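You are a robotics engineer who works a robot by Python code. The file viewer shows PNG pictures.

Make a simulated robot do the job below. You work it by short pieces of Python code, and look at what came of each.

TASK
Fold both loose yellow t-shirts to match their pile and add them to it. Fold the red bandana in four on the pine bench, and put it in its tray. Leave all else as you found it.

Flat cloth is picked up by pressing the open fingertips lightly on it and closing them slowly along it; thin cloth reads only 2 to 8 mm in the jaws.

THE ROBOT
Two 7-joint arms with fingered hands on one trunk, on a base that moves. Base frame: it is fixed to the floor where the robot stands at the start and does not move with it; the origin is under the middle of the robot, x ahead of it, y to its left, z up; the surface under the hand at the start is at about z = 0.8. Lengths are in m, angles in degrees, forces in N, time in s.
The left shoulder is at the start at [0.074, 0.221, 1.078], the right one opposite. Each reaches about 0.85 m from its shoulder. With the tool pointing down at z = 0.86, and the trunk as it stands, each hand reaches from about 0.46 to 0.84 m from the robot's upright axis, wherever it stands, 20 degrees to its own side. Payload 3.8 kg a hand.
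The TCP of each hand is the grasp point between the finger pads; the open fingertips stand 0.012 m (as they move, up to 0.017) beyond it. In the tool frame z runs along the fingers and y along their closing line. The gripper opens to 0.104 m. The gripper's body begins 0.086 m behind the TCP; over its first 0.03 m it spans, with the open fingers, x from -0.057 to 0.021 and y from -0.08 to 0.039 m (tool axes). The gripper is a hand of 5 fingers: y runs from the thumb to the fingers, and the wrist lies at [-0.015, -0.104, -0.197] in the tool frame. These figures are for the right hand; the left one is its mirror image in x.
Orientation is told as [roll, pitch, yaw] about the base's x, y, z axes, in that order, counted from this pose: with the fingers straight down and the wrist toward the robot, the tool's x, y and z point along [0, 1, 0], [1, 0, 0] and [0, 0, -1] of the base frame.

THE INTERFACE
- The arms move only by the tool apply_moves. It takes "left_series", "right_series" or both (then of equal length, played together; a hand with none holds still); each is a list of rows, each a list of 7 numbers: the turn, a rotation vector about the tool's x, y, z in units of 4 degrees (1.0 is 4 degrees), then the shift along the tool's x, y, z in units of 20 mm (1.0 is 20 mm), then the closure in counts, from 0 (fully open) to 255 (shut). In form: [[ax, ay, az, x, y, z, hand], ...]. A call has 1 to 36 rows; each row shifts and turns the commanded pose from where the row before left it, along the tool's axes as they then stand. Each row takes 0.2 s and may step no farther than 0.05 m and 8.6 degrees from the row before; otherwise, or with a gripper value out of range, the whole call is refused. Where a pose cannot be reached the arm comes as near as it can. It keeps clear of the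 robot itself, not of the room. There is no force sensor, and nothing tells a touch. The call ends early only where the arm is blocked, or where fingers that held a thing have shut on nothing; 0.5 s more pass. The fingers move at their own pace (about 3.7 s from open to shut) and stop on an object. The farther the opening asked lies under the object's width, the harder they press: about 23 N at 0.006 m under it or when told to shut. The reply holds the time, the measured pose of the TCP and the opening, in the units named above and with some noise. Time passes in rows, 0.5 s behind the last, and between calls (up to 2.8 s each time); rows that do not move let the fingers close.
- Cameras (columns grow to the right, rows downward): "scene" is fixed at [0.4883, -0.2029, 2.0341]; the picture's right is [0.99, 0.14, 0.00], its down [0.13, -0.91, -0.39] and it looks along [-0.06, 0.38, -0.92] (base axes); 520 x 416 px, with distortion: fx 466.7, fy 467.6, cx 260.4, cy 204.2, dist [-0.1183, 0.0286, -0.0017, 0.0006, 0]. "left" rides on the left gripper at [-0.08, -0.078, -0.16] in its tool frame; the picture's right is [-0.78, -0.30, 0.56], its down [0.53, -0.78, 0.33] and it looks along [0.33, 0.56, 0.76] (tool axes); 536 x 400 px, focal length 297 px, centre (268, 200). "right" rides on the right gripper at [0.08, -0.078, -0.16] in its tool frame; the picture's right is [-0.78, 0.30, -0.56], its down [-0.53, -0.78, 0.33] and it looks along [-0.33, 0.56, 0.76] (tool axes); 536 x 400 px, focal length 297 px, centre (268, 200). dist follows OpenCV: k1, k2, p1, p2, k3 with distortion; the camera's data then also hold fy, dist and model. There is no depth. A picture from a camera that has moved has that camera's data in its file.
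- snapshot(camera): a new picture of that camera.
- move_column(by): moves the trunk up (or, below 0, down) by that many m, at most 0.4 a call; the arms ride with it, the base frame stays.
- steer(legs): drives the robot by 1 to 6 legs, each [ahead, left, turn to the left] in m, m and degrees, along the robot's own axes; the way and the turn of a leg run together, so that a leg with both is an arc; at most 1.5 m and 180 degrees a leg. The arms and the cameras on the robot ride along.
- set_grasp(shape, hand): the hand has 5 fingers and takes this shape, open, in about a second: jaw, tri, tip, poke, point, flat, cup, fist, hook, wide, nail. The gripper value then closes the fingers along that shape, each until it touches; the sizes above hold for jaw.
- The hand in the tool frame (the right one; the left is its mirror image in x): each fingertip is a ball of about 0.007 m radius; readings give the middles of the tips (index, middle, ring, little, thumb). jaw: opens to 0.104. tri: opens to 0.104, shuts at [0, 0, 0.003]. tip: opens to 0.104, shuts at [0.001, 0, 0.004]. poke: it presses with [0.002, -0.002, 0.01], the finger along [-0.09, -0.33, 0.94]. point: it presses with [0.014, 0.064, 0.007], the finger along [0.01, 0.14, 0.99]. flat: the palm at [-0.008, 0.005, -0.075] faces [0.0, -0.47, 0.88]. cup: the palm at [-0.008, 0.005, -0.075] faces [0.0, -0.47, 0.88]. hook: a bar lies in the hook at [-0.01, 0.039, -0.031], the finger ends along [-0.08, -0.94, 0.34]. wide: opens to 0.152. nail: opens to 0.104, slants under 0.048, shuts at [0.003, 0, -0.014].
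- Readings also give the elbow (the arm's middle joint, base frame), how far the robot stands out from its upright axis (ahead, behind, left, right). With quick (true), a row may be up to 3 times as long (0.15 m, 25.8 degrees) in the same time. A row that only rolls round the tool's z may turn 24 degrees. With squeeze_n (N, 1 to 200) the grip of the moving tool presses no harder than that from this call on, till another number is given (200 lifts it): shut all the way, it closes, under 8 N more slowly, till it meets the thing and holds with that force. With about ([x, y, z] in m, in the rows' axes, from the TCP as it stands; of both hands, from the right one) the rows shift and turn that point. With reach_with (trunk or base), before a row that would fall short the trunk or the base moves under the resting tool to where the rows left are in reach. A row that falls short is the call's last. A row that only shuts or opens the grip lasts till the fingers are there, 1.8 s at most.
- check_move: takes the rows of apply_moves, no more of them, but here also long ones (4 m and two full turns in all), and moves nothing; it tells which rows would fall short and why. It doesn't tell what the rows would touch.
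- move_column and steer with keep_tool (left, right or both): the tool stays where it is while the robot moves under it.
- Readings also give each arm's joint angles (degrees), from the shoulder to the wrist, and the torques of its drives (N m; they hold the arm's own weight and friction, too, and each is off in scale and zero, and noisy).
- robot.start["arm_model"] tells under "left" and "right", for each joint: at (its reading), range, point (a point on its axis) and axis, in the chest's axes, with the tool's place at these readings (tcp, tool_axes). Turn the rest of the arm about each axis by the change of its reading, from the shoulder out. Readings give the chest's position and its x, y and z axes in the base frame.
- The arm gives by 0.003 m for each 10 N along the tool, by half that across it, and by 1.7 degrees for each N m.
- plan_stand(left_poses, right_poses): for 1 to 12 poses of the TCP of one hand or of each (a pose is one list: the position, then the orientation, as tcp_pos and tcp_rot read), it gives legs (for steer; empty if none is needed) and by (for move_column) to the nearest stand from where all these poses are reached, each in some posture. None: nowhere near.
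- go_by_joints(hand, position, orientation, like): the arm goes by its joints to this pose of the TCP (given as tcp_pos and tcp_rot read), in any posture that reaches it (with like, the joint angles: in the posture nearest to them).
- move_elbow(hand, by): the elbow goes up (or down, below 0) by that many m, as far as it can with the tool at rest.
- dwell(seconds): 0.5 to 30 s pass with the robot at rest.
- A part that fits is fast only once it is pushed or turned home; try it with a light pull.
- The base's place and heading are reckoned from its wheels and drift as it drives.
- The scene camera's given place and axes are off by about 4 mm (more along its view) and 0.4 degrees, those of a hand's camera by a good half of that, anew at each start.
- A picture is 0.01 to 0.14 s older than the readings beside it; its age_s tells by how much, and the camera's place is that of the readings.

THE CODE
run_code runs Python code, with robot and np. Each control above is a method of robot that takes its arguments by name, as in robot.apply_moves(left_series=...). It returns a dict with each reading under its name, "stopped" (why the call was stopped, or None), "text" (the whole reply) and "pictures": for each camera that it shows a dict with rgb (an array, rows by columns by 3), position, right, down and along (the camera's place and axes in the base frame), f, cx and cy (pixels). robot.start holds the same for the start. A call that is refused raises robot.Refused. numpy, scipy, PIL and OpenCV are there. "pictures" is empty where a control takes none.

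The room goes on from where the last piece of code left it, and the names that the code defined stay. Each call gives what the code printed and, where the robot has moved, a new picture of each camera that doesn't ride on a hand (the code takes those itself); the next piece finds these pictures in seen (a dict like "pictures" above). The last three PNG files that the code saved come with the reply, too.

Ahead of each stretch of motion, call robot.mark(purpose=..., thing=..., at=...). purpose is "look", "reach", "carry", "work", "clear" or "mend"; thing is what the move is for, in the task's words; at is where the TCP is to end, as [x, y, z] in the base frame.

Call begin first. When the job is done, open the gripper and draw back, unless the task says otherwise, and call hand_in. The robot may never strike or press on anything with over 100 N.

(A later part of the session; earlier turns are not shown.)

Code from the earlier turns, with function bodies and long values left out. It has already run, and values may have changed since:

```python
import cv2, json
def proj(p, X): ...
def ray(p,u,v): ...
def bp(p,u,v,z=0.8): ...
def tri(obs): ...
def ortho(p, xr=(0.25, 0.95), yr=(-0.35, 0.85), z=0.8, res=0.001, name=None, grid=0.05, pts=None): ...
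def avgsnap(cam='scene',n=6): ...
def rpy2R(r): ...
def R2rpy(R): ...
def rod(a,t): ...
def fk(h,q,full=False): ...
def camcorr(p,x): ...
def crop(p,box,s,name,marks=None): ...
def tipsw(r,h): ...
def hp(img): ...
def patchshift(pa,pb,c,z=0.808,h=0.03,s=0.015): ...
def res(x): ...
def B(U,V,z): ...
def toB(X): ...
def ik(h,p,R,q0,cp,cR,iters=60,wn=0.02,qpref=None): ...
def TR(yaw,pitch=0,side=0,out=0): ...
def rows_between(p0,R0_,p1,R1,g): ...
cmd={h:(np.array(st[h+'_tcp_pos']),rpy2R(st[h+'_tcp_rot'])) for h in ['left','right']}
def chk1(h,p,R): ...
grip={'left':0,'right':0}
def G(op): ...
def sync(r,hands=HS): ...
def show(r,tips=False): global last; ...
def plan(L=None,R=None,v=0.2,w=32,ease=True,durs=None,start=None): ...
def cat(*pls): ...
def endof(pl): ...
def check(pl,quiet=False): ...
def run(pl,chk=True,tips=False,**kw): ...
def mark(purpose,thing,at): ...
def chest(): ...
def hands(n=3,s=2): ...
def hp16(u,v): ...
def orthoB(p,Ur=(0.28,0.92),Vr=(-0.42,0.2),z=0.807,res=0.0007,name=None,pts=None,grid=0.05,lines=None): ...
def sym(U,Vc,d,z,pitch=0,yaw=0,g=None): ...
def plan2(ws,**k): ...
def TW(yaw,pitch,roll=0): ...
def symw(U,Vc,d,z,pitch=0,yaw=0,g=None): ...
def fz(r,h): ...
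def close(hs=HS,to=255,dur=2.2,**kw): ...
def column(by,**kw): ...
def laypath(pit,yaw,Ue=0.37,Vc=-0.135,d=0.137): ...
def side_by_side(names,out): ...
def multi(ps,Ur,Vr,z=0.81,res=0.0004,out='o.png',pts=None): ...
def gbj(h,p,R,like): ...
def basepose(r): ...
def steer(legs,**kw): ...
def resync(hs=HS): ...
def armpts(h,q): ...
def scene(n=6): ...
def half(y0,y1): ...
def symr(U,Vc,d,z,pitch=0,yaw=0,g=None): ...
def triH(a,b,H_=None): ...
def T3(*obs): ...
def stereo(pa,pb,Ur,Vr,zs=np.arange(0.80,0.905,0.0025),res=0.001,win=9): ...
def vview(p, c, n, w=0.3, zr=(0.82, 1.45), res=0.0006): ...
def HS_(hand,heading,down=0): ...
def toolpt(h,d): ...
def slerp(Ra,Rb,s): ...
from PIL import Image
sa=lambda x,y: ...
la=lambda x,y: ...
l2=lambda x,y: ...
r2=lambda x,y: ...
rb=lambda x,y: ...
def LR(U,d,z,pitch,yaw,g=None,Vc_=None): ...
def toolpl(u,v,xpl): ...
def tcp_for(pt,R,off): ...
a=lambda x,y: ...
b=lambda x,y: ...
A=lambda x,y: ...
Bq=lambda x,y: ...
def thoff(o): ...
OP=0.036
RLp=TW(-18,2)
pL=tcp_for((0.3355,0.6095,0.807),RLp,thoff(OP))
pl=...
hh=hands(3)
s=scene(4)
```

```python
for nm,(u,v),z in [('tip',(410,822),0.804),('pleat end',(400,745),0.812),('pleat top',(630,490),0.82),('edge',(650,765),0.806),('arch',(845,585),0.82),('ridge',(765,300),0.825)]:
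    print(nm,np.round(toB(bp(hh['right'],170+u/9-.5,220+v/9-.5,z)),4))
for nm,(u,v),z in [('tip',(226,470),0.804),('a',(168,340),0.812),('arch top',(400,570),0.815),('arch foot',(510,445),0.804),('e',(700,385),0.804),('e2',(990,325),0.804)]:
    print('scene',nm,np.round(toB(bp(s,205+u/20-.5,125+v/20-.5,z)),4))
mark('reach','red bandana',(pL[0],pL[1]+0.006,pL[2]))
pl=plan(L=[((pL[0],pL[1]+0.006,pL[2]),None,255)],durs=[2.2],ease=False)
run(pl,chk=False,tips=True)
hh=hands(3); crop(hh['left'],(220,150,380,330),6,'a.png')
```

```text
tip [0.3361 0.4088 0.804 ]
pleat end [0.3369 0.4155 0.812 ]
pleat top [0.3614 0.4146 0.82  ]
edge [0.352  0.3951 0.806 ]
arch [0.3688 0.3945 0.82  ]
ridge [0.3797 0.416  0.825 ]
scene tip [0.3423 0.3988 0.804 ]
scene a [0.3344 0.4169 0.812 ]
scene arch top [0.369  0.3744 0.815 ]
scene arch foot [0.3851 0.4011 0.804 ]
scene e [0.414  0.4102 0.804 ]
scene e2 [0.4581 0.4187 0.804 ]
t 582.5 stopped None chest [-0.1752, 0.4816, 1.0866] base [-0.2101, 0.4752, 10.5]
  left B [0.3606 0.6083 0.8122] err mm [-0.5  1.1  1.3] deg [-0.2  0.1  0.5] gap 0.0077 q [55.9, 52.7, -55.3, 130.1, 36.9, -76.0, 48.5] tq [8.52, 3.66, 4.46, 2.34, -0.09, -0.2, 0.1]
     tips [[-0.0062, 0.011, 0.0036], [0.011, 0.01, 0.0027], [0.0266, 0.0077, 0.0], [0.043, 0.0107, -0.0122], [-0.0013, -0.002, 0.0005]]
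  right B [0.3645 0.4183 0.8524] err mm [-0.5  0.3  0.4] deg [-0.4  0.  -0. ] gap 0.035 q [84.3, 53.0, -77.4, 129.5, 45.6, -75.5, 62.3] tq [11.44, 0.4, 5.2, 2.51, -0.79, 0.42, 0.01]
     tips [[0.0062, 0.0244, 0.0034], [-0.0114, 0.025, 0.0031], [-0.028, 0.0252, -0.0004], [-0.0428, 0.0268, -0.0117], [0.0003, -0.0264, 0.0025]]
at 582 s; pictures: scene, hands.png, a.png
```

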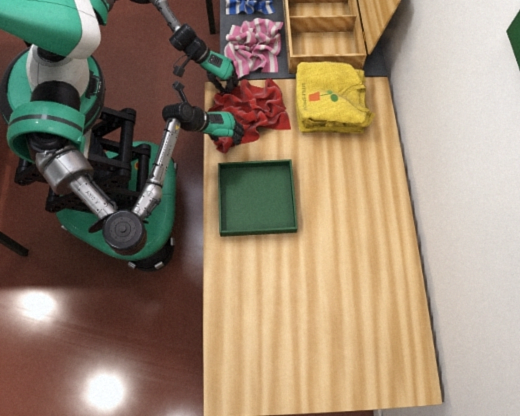

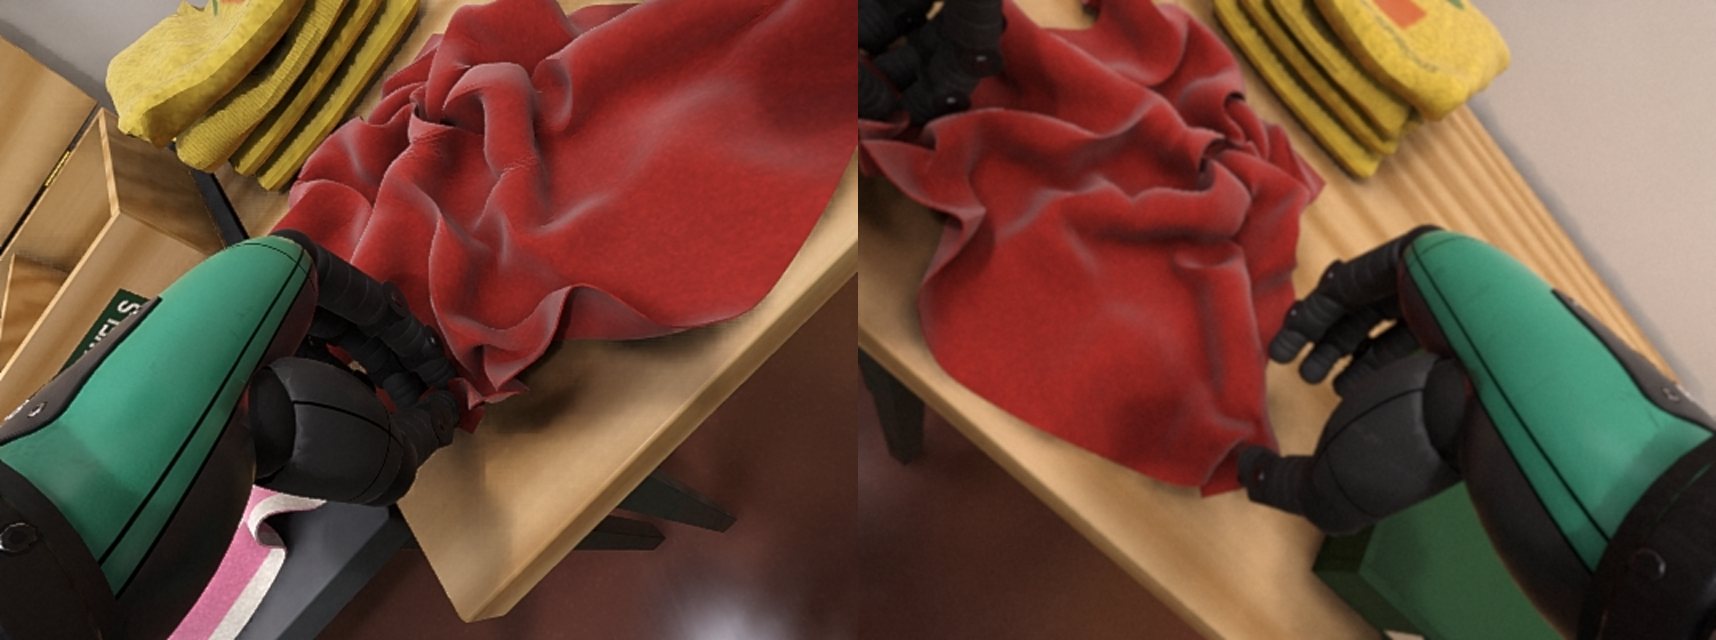

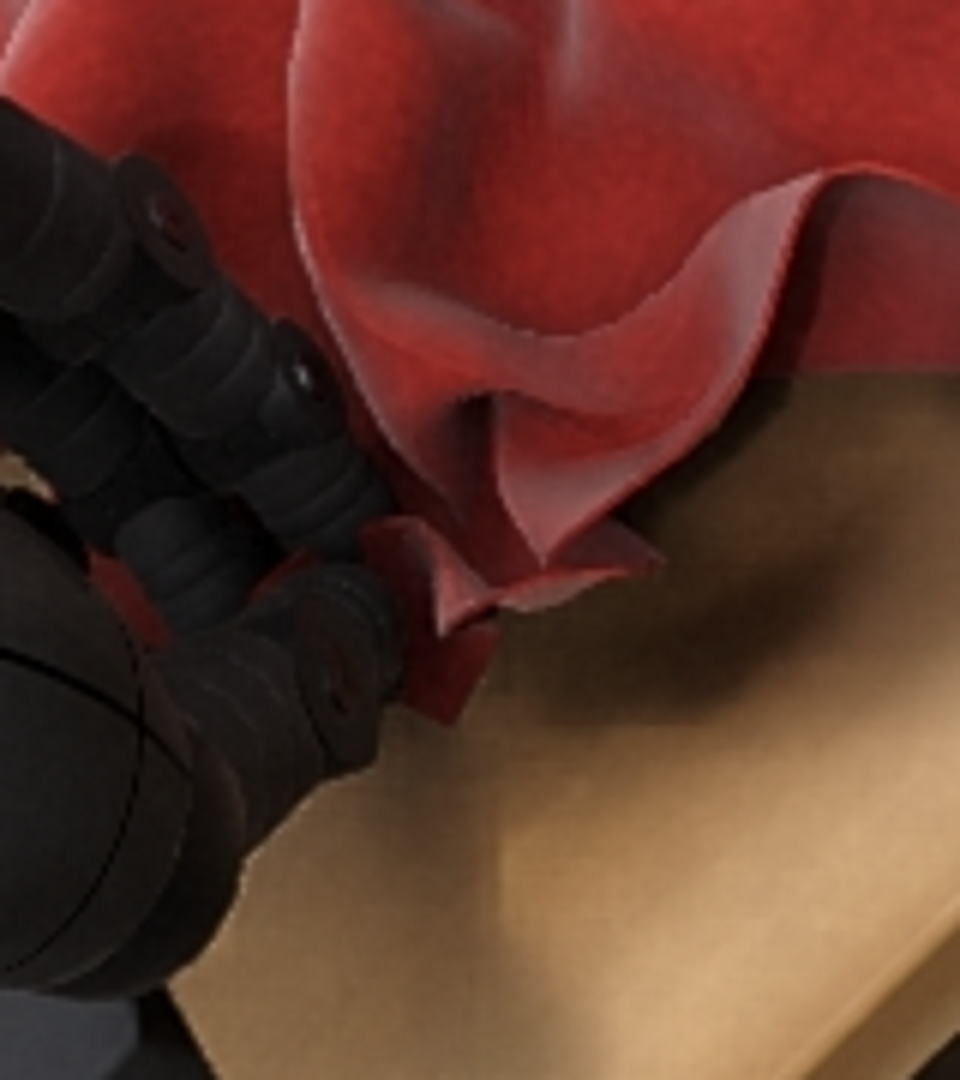

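```python
RS=TW(13,1.5)
pS=tcp_for((0.3455,0.4065,0.807),RS,thoff(0.06)); pS3=(pS[0]-0.001,pS[1]-0.003,pS[2])
print(pS)
mark('mend','red bandana',pS)
p1=plan(L=[((0.355,0.615,0.84),None,None),((0.352,0.625,0.865),None,None),((0.35,0.63,0.88),None,None)],
        R=[((pS[0],pS[1]-0.008,0.835),RS,G(0.06)),((pS[0],pS[1]-0.004,0.819),None,None),(pS,None,None)],v=0.08,durs=[1.0,0.4,0.4])
p2=plan(L=[((0.345,0.655,0.92),None,None)],R=[(pS3,None,0)],durs=[1.9],ease=False,start=endof(p1))
run(cat(p1,p2),tips=True)
hh=hands(3); s=scene(4)
multi([s,hh['left'],hh['right']],(0.28,0.50),(0.36,0.66),z=0.804,res=0.0005,out='o.png')
```

```text
(np.float64(0.38341089262302336), np.float64(0.4152524192038328), np.float64(0.8110198729589337))
t 587.4 stopped None chest [-0.1742, 0.4819, 1.0857] base [-0.2102, 0.4752, 10.5]
  left B [0.3456 0.656  0.9194] err mm [ 0.6  1.  -0.6] deg [-0.   0.3  0.6] gap 0.0057 q [65.0, 62.4, -42.8, 136.1, 58.9, -83.1, 44.5] tq [9.76, 2.96, 6.36, 0.83, -0.57, 0.49, 0.19]
     tips [[-0.0079, 0.0123, 0.0041], [0.0112, 0.0069, 0.0016], [0.0274, 0.0059, 0.0], [0.0434, 0.0077, -0.012], [-0.0031, -0.0013, -0.0004]]
  right B [0.3823 0.4129 0.8119] err mm [-0.1  0.6  0.9] deg [-0.3  0.1 -0.3] gap 0.1034 q [81.7, 52.0, -80.8, 124.7, 41.0, -71.3, 63.3] tq [11.84, 0.62, 5.33, 3.13, -0.76, 0.38, 0.02]
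     tips [[0.0056, 0.0577, 0.0031], [-0.0116, 0.0593, 0.0044], [-0.0274, 0.0599, -0.0001], [-0.0415, 0.0547, -0.0178], [-0.0001, -0.0595, 0.0013]]
at 590 s; pictures: scene, hands.png, o.png
```

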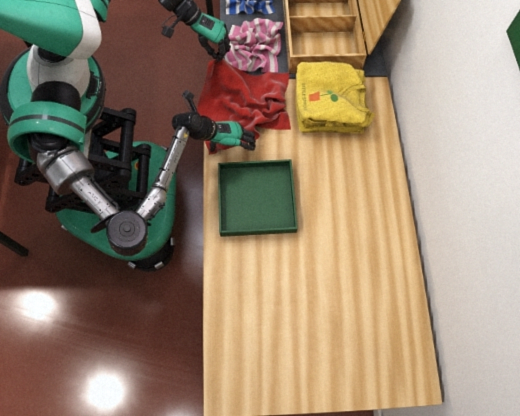

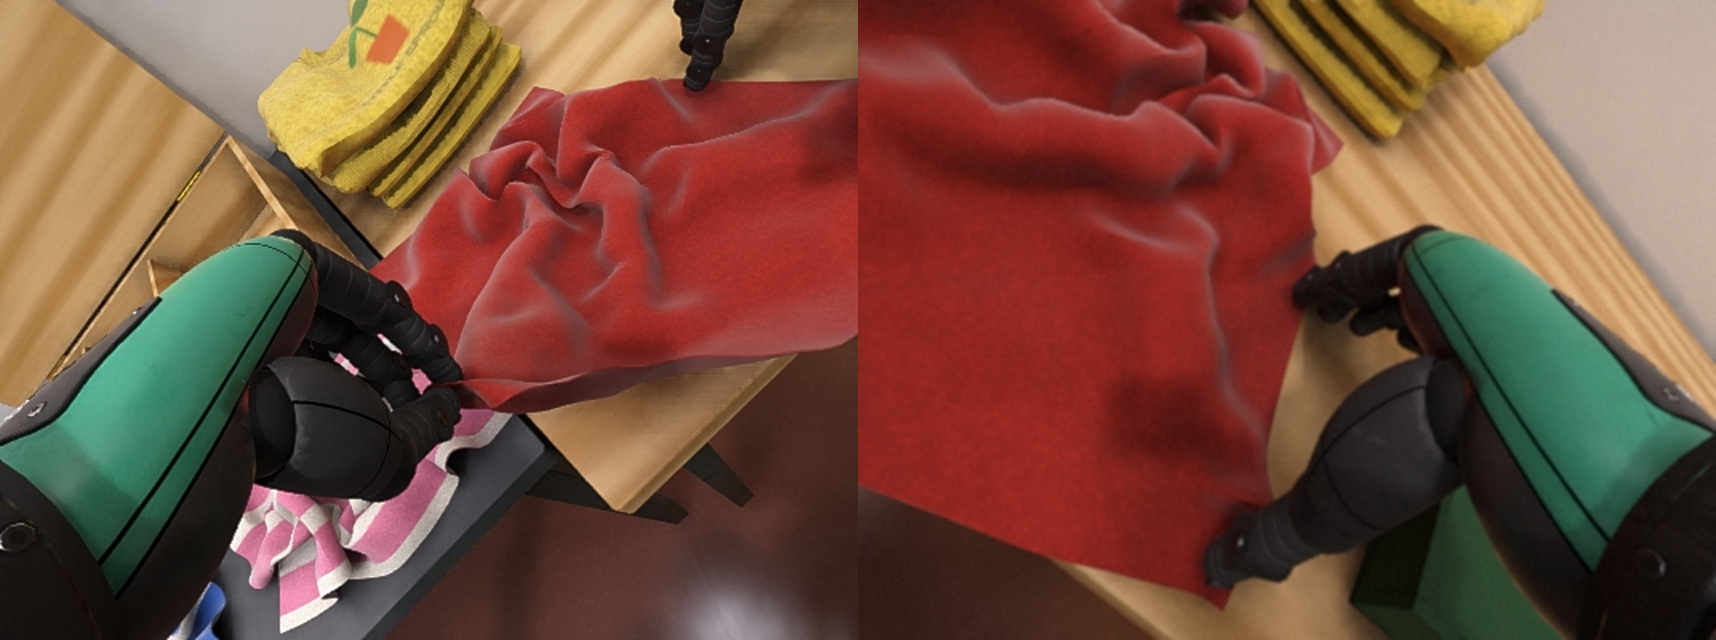

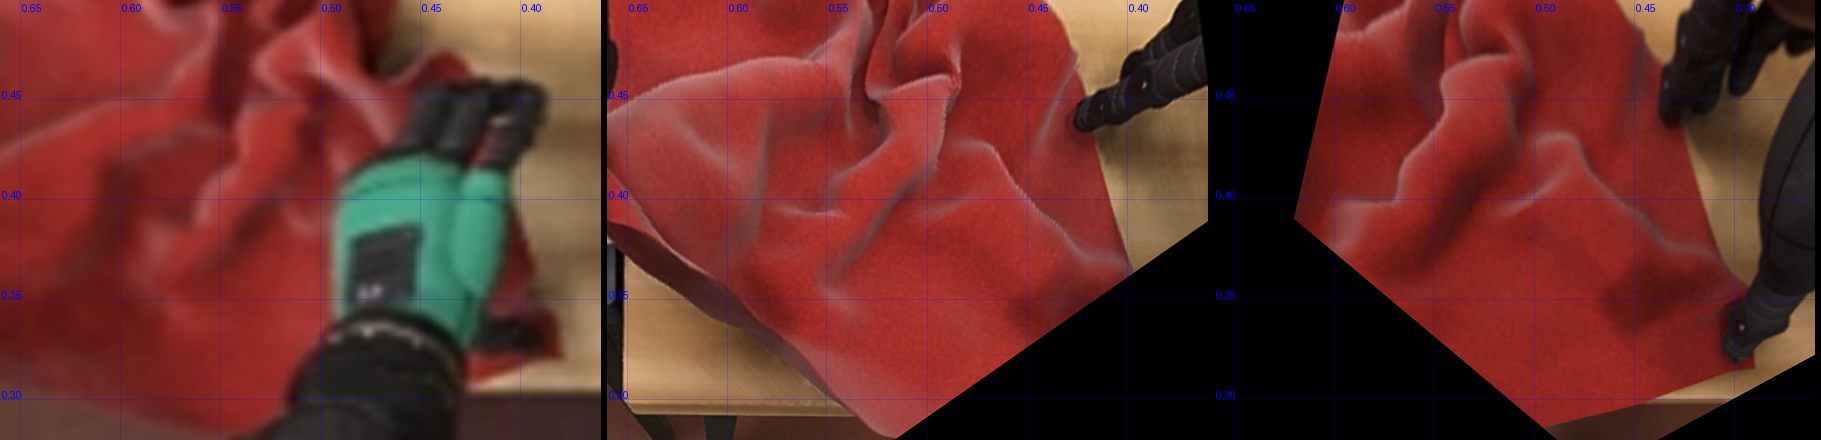

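```python
RRp=TW(38,2)
pR=tcp_for((0.3215,0.398,0.807),RRp,thoff(OP)); print(pR)
mark('reach','red bandana',pR)
pl=plan(R=[((pS3[0],pS3[1],0.832),None,0),((pR[0],pR[1],0.835),RRp,G(OP))],durs=[0.4,2.5])
run(pl,tips=True)
hh=hands(2)
multi([hh['left'],hh['right']],(0.28,0.42),(0.36,0.52),z=0.804,res=0.0003,out='o.png')
```

```text
(np.float64(0.3426808258700769), np.float64(0.41454827480983275), np.float64(0.8109404588920248))
t 593.7 stopped None chest [-0.1749, 0.4817, 1.0867] base [-0.2102, 0.4752, 10.5]
  left B [0.3456 0.6559 0.9192] err mm [ 0.6  0.9 -0.8] deg [-0.   0.2  0.6] gap 0.0057 q [64.8, 62.4, -43.0, 136.1, 58.7, -82.9, 44.5] tq [9.74, 3.14, 6.36, 1.12, -0.53, 0.48, 0.17]
     tips [[-0.0079, 0.0123, 0.0041], [0.0112, 0.0069, 0.0016], [0.0274, 0.0059, 0.0], [0.0434, 0.0077, -0.012], [-0.0031, -0.0013, -0.0004]]
  right B [0.3421 0.4144 0.8351] err mm [-0.6 -0.1  0.1] deg [-0.1  0.  -0. ] gap 0.0345 q [83.4, 61.3, -79.2, 130.4, 57.2, -57.8, 35.8] tq [11.02, 0.35, 5.09, 2.31, -0.41, 0.74, 0.02]
     tips [[0.0056, 0.024, 0.0042], [-0.011, 0.0249, 0.0039], [-0.0279, 0.0258, 0.0], [-0.0422, 0.0277, -0.0129], [0.0001, -0.024, 0.0025]]
at 594 s; pictures: scene, hands.png, o.png
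```

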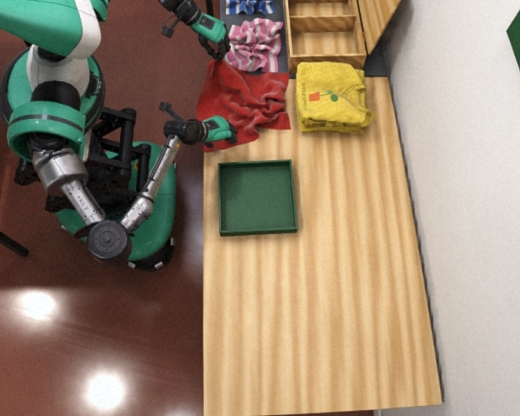

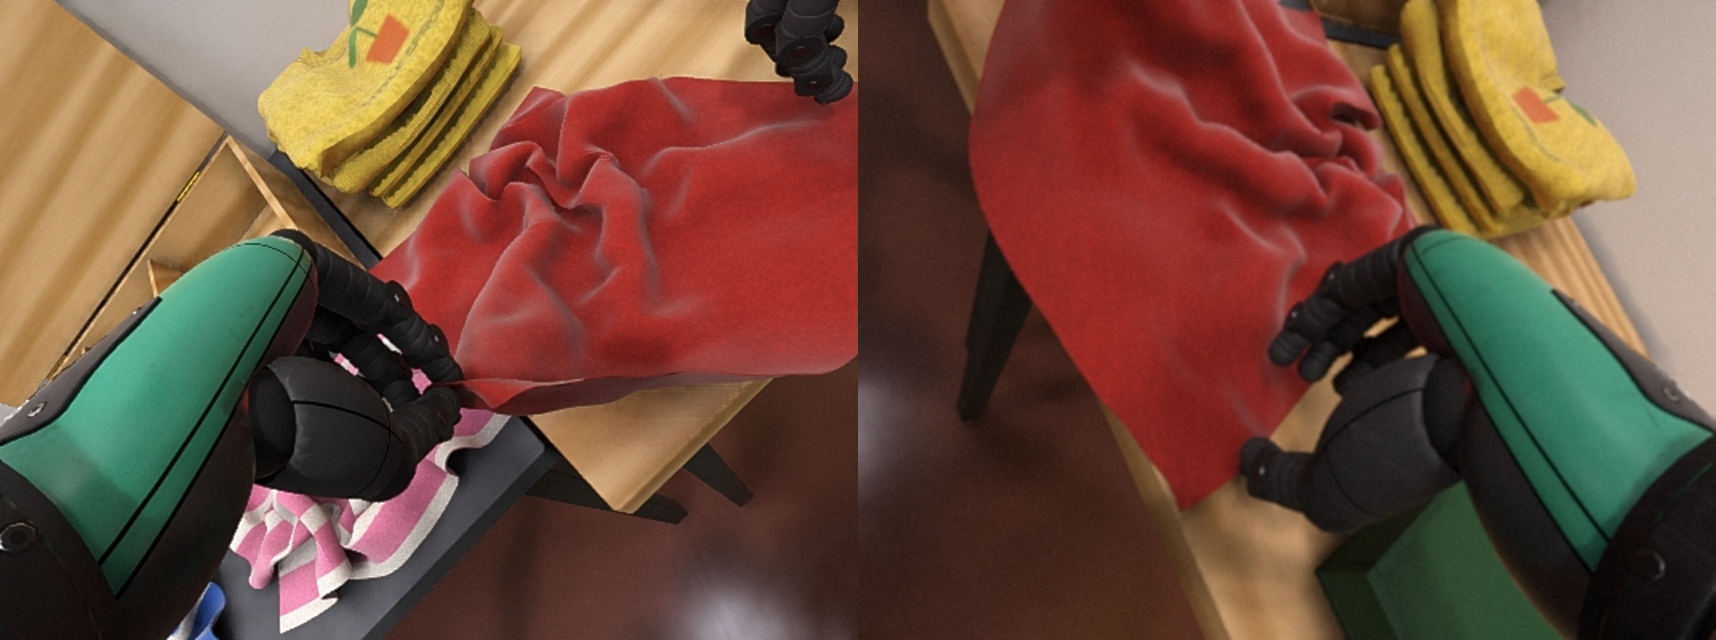

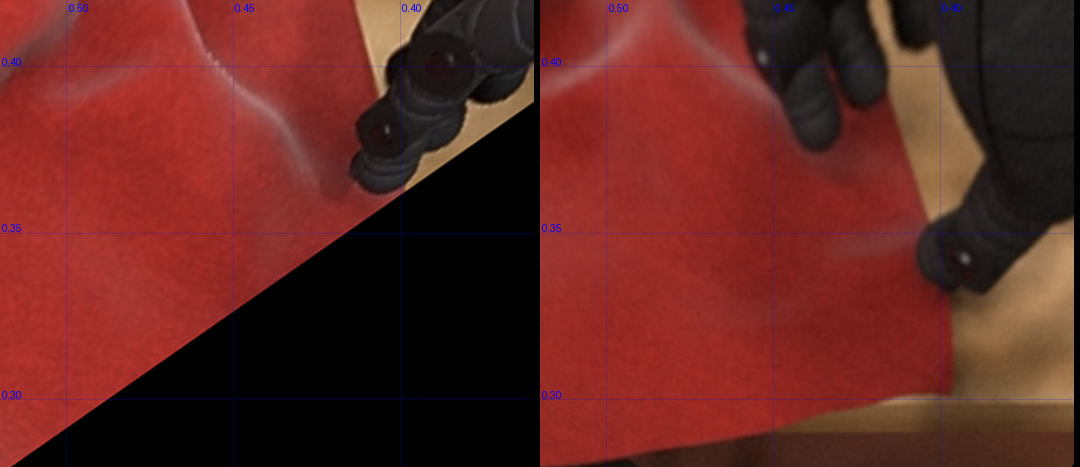

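```python
RRp=TW(34,2)
pR=tcp_for((0.3100,0.4045,0.807),RRp,thoff(OP)); print(pR)
mark('reach','red bandana',pR)
pl=plan(R=[((pR[0],pR[1],0.822),RRp,None),(pR,None,None)],v=0.06)
run(pl,tips=True)
hh0=hands(2)
close(['right'],dur=2.2)
hh=hands(2)
im=np.hstack([cv2.resize(q['right']['rgb'][170:350,160:340],None,fx=4,fy=4,interpolation=cv2.INTER_CUBIC) for q in (hh0,hh)]); Image.fromarray(im).save('a.png')
```

```text
(np.float64(0.33228357974008466), np.float64(0.41953046432042446), np.float64(0.8109404588920248))
t 594.8 stopped None chest [-0.1752, 0.4816, 1.0868] base [-0.2101, 0.4752, 10.5]
  left B [0.3454 0.6557 0.9195] err mm [ 0.4  0.7 -0.5] deg [-0.   0.2  0.6] gap 0.0057 q [64.8, 62.4, -43.0, 136.1, 58.7, -82.9, 44.5] tq [9.39, 3.62, 6.28, 1.0, -0.58, 0.55, 0.18]
     tips [[-0.0079, 0.0123, 0.0041], [0.0112, 0.0069, 0.0016], [0.0274, 0.0059, 0.0], [0.0434, 0.0077, -0.012], [-0.0031, -0.0013, -0.0004]]
  right B [0.3318 0.42   0.8136] err mm [-0.5  0.5  2.7] deg [-0.2  0.1 -0.1] gap 0.0352 q [80.0, 60.2, -80.7, 132.2, 48.7, -59.2, 43.9] tq [9.07, 1.1, 3.76, 2.46, -0.41, 0.52, -0.05]
     tips [[0.006, 0.0256, 0.0041], [-0.011, 0.0249, 0.0039], [-0.0279, 0.0258, 0.0], [-0.0422, 0.0277, -0.0129], [-0.0003, -0.0264, 0.0034]]
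t 597.9 stopped None chest [-0.1749, 0.4818, 1.0866] base [-0.2102, 0.4752, 10.5]
  left B [0.3456 0.6559 0.9191] err mm [ 0.6  0.9 -0.9] deg [-0.   0.2  0.6] gap 0.0057 q [64.8, 62.4, -43.0, 136.1, 58.7, -82.9, 44.5] tq [9.89, 3.54, 6.48, 1.03, -0.47, 0.45, 0.17]
     tips [[-0.0079, 0.0123, 0.0041], [0.0112, 0.0069, 0.0016], [0.0274, 0.0059, 0.0], [0.0434, 0.0077, -0.012], [-0.0031, -0.0013, -0.0004]]
  right B [0.3319 0.4195 0.8112] err mm [-0.4 -0.   0.3] deg [-0.1  0.  -0.1] gap 0.0044 q [79.8, 60.3, -80.8, 132.2, 48.4, -59.1, 44.0] tq [9.82, 1.4, 4.59, 2.89, -0.54, 0.6, 0.02]
     tips [[0.0087, 0.0077, 0.0028], [-0.0116, 0.0055, 0.0016], [-0.0285, 0.0046, -0.0001], [-0.0433, 0.0068, -0.0114], [0.0008, 0.0056, -0.0033]]
at 599 s; pictures: scene, hands.png, a.png
```

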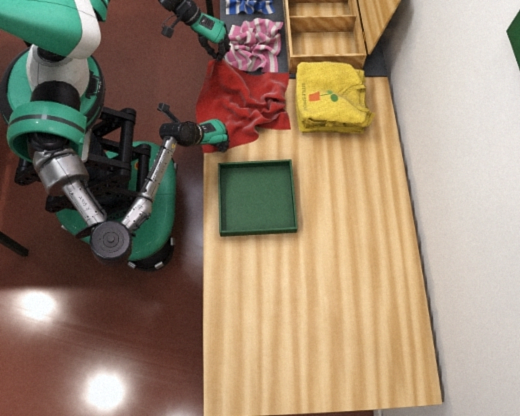

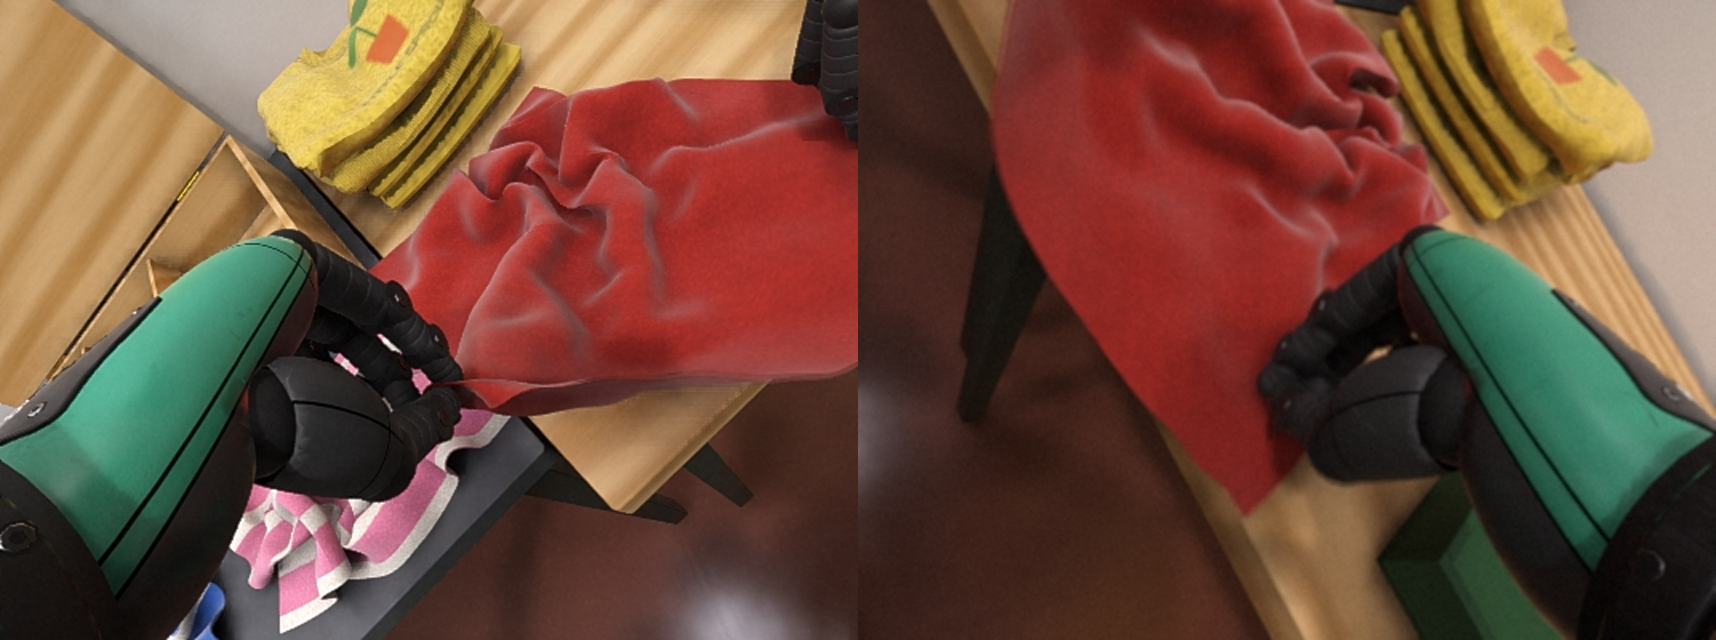

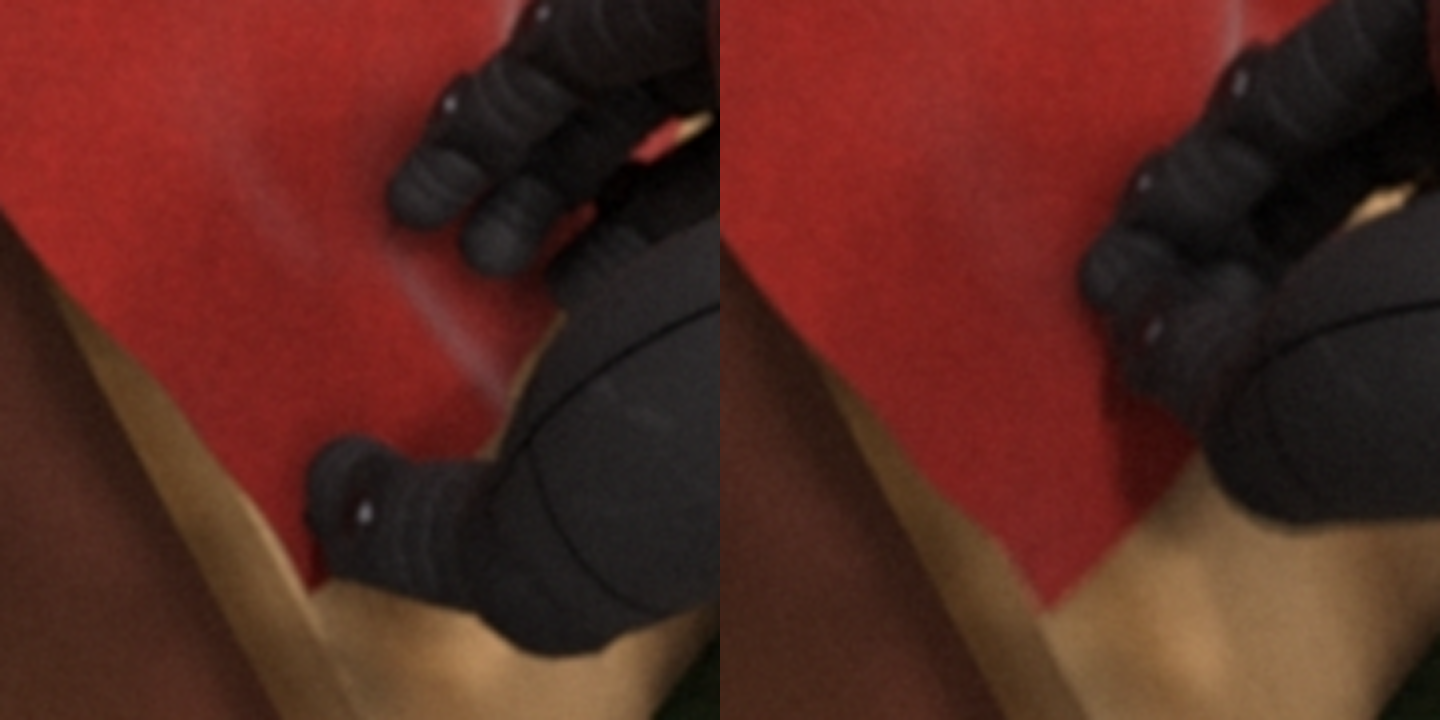

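```python
def pinch(spec,op,z0=0.8098,z1=0.8088,p0=2,p1=7,stop=None,shift=0.0):
    """spec: {hand:yaw}; closes from op, pressing a little deeper and tilting the thumb down as the span shrinks"""
    n=int(np.ceil((op-0.013)/0.0046)); ops=list(np.linspace(op,0.013,n+1)[1:])+[0,0,0,0]
    out={}
    for h,yaw in spec.items():
        p=cmd[h][0].copy(); R=cmd[h][1]; ps=[p]; Rs=[R]; gs=[grip[h]]; pb=toB(p)
        for i,o in enumerate(ops):
            f=min(1,(i+1)/(n+2)); d=shift*f
            ps.append(B(pb[0]+d*np.cos(np.radians(yaw)),pb[1]+d*np.sin(np.radians(yaw)),pb[2]+(z1-z0)*f)); Rs.append(TW(yaw,p0+(p1-p0)*f**2)); gs.append(round(G(o)))
        out[h]=dict(rows=[rows_between(ps[i],Rs[i],ps[i+1],Rs[i+1],float(gs[i+1])) for i in range(len(ops))],p=np.array(ps),R=np.array(Rs),g=np.array(gs,float))
    return run(out,chk=False,tips=True)
mark('mend','red bandana',(0.337,0.423,0.81))
pl=plan(R=[((pR[0],pR[1],0.824),None,None),((pR[0]+0.005,pR[1]+0.003,0.826),None,G(0.042))],durs=[0.3,1.5])
run(pl,tips=True)
hh=hands(2)
multi([hh['left'],hh['right']],(0.28,0.42),(0.36,0.52),z=0.804,res=0.0003,out='o.png')
```

```text
t 599.5 stopped stopped in row 2 (right hand): the held thing left the tool; the commanded pose is now the measured one chest [-0.1749, 0.4817, 1.0867] base [-0.2102, 0.4752, 10.5]
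  left B [0.3456 0.6559 0.9193] err mm [ 0.6  0.9 -0.7] deg [-0.   0.2  0.6] gap 0.0057 q [64.8, 62.4, -43.0, 136.1, 58.7, -83.0, 44.5] tq [9.73, 3.39, 6.5, 1.06, -0.52, 0.51, 0.18]
     tips [[-0.0079, 0.0123, 0.0041], [0.0112, 0.0069, 0.0016], [0.0274, 0.0059, 0.0], [0.0434, 0.0077, -0.012], [-0.0031, -0.0013, -0.0004]]
  right B [0.332  0.4195 0.817 ] err mm [-5.3 -3.  -9. ] deg [-0.1  0.1 -0.1] gap 0.0 q [80.4, 60.3, -80.2, 132.4, 49.5, -59.6, 43.7] tq [10.89, 1.39, 5.2, 3.39, -0.46, 0.52, -0.02]
     tips [[0.0081, 0.0025, 0.0041], [-0.0099, 0.0013, 0.0037], [-0.0281, 0.0, -0.0001], [-0.0429, 0.0024, -0.0118], [0.0004, 0.0067, 0.0011]]
t: 599.5
left_tcp_pos: [0.2171, 0.7089, 0.9193]
left_tcp_rot: [0.2, -2.0, -7.8]
left_finger_gap: 0.0057
left_shape: jaw
left_fingertips: [[-0.0079, 0.0123, 0.0041], [0.0112, 0.0069, 0.0016], [0.0274, 0.0059, 0.0], [0.0434, 0.0077, -0.012], [-0.0031, -0.0013, -0.0004]]
left_joint angles: [64.8, 62.4, -43.0, 136.1, 58.7, -83.0, 44.5]
left_joint torques: [9.73, 3.39, 6.5, 1.06, -0.52, 0.51, 0.18]
left_elbow: [-0.089, 0.9759, 1.001]
right_tcp_pos: [0.2478, 0.4741, 0.817]
right_tcp_rot: [0.1, -2.1, 44.9]
right_finger_gap: 0.0
right_shape: jaw
right_fingertips: [[0.0081, 0.0025, 0.0041], [-0.0099, 0.0013, 0.0037], [-0.0281, 0.0, -0.0001], [-0.0429, 0.0024, -0.0118], [0.0004, 0.0067, 0.0011]]
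right_joint angles: [80.4, 60.3, -80.2, 132.4, 49.5, -59.6, 43.7]
right_joint torques: [10.89, 1.39, 5.2, 3.39, -0.46, 0.52, -0.02]
right_elbow: [0.1021, 0.0641, 1.018]
right joints allow a turn about the tool's z of: [120.0, -210.0]
trunk travel left (down, up): [-0.164, 0.293]
robot x, y, heading: [-0.2102, 0.4752, 10.5]
stands out: [0.52, 0.38, 0.55, 0.52]
chest position: [-0.1749, 0.4817, 1.0867]
chest axes: [[0.959, 0.1753, -0.2227], [-0.1799, 0.9837, 0.0], [0.2191, 0.0401, 0.9749]]
stopped in row 2 (right hand): the held thing left the tool; the commanded pose is now the measured one
Traceback (most recent call last):
  File "code196", line 14, in <module>
    run(pl,tips=True)
    ~~~^^^^^^^^^^^^^^
  File "code8", line 74, in run
    show(r,tips); print(r['text']); sync(r,hs); raise RuntimeError('stopped')
                                                ^^^^^^^^^^^^^^^^^^^^^^^^^^^^^
RuntimeError: stopped
at 600 s; pictures: scene
```

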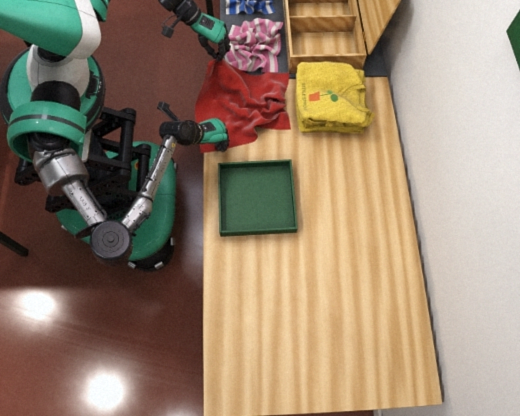

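```python
print(toB(cmd['right'][0]),grip)
pl=plan(R=[((pR[0]+0.005,pR[1]+0.003,0.826),RRp,G(0.042))],durs=[1.4],ease=False)
run(pl,tips=True)
hh=hands(2)
multi([hh['left'],hh['right']],(0.28,0.42),(0.36,0.52),z=0.804,res=0.0003,out='o.png')
```

```text
[0.33195548 0.41950115 0.817     ] {'left': 255.0, 'right': 152.0}
t 602.2 stopped None chest [-0.1748, 0.4817, 1.0867] base [-0.2101, 0.4752, 10.5]
  left B [0.3456 0.6559 0.9192] err mm [ 0.6  0.9 -0.8] deg [-0.   0.2  0.6] gap 0.0057 q [64.8, 62.4, -43.0, 136.1, 58.7, -83.0, 44.5] tq [9.71, 3.45, 6.46, 1.07, -0.52, 0.52, 0.18]
     tips [[-0.0079, 0.0123, 0.0041], [0.0112, 0.0069, 0.0016], [0.0274, 0.0059, 0.0], [0.0434, 0.0077, -0.012], [-0.0031, -0.0013, -0.0004]]
  right B [0.3372 0.4224 0.8264] err mm [-0.1 -0.2  0.4] deg [-0.1  0.1 -0.1] gap 0.0427 q [81.4, 59.4, -79.3, 131.6, 51.2, -60.6, 43.1] tq [10.96, 0.36, 5.1, 2.95, -0.5, 0.55, -0.01]
     tips [[0.0055, 0.0282, 0.0046], [-0.0111, 0.0291, 0.0042], [-0.0284, 0.0286, -0.0005], [-0.0428, 0.03, -0.0123], [0.0, -0.0287, 0.0015]]
at 602 s; pictures: scene, hands.png, o.png
```

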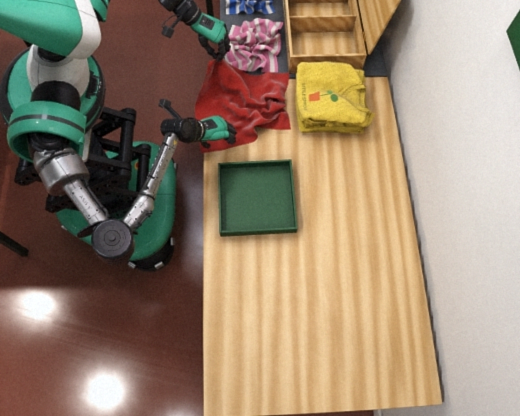

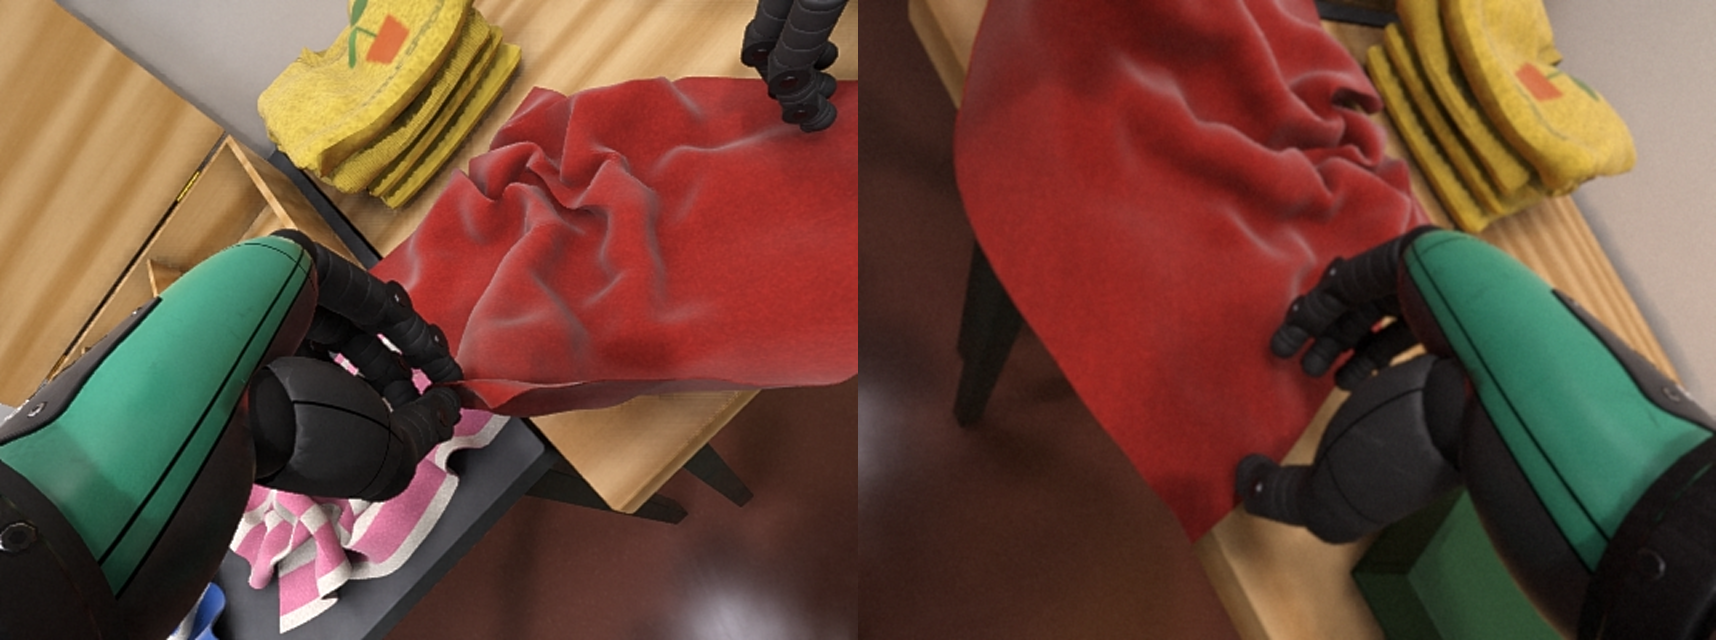

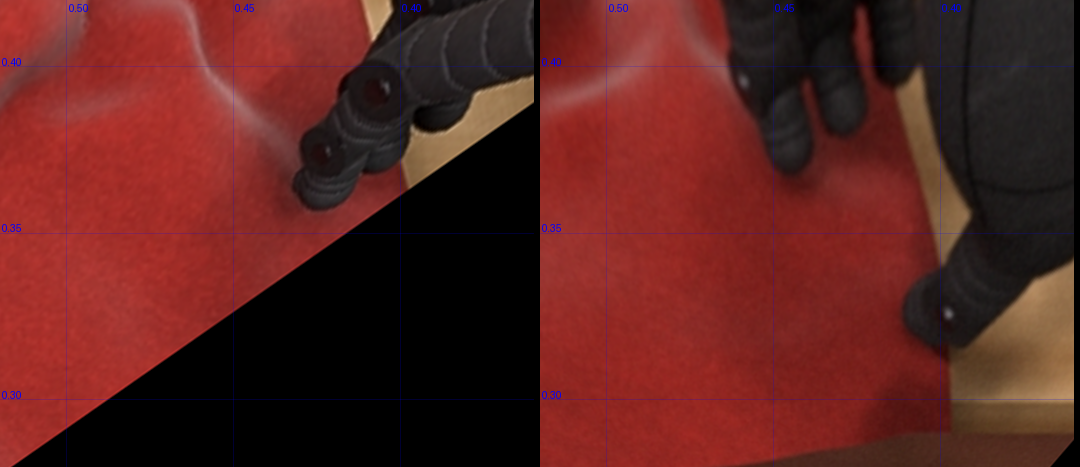

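```python
OP=0.042
RRp=TW(34,3)
pA=tcp_for((0.2990,0.4045,0.8068),TW(34,0),thoff(OP)); pB=(pA[0]+0.028,pA[1]+0.002,0.8098)
print(pA,pB)
mark('mend','red bandana',pB)
pl=plan(R=[((pA[0],pA[1],0.819),TW(34,0),None),((pA[0],pA[1],0.8105),None,None),((pA[0]+0.012,pA[1]+0.001,0.8105),None,None),(pB,RRp,None)],v=0.05)
run(pl,tips=True)
hh0=hands(2)
pl=plan(R=[((pB[0],pB[1],0.8092),TW(34,5),G(0.014))],durs=[1.2],ease=False)
run(pl,chk=False,tips=True)
hh=hands(2)
im=np.hstack([cv2.resize(q['right']['rgb'][170:350,160:340],None,fx=4,fy=4,interpolation=cv2.INTER_CUBIC) for q in (hh0,hh)]); Image.fromarray(im).save('a.png')
```

```text
(np.float64(0.32387112717665123), np.float64(0.42127578710412245), np.float64(0.8098)) (np.float64(0.35187112717665125), np.float64(0.42327578710412245), 0.8098)
t 604.3 stopped None chest [-0.1756, 0.4817, 1.0867] base [-0.2102, 0.4752, 10.5]
  left B [0.3447 0.656  0.9194] err mm [-0.3  1.  -0.6] deg [-0.   0.2  0.6] gap 0.0057 q [64.8, 62.4, -43.0, 136.1, 58.6, -82.9, 44.5] tq [9.96, 3.55, 6.51, 1.05, -0.48, 0.47, 0.17]
     tips [[-0.0079, 0.0123, 0.0041], [0.0112, 0.0069, 0.0016], [0.0274, 0.0059, 0.0], [0.0434, 0.0077, -0.012], [-0.0031, -0.0013, -0.0004]]
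  right B [0.3508 0.4238 0.8139] err mm [-1.1  0.5  4.1] deg [ 0.3 -0.1 -0.1] gap 0.0425 q [79.7, 57.8, -79.5, 128.3, 49.5, -58.7, 41.9] tq [8.62, 1.44, 2.62, 1.81, -0.55, 0.3, -0.09]
     tips [[0.0055, 0.0282, 0.0046], [-0.0112, 0.0288, 0.0041], [-0.0284, 0.0286, -0.0005], [-0.0428, 0.03, -0.0123], [-0.0001, -0.0316, 0.0032]]
t 606.0 stopped None chest [-0.1749, 0.4818, 1.0869] base [-0.2102, 0.4752, 10.5]
  left B [0.3452 0.656  0.9195] err mm [ 0.2  1.  -0.5] deg [-0.   0.2  0.6] gap 0.0057 q [64.8, 62.4, -43.0, 136.1, 58.7, -82.9, 44.5] tq [9.53, 3.44, 6.46, 1.0, -0.53, 0.5, 0.18]
     tips [[-0.0079, 0.0123, 0.0041], [0.0112, 0.0069, 0.0016], [0.0274, 0.0059, 0.0], [0.0434, 0.0077, -0.012], [-0.0031, -0.0013, -0.0004]]
  right B [0.3516 0.4229 0.8104] err mm [-0.2 -0.4  1.2] deg [ 0.1 -0.3 -0.2] gap 0.0128 q [78.2, 59.2, -79.7, 129.5, 46.0, -56.3, 43.2] tq [9.79, 1.28, 4.33, 2.78, -0.55, 0.43, -0.01]
     tips [[0.0052, 0.0119, 0.0031], [-0.011, 0.0114, 0.0023], [-0.0283, 0.0107, 0.0001], [-0.043, 0.0125, -0.0119], [0.0009, -0.0008, -0.0011]]
at 607 s; pictures: scene, hands.png, a.png
```

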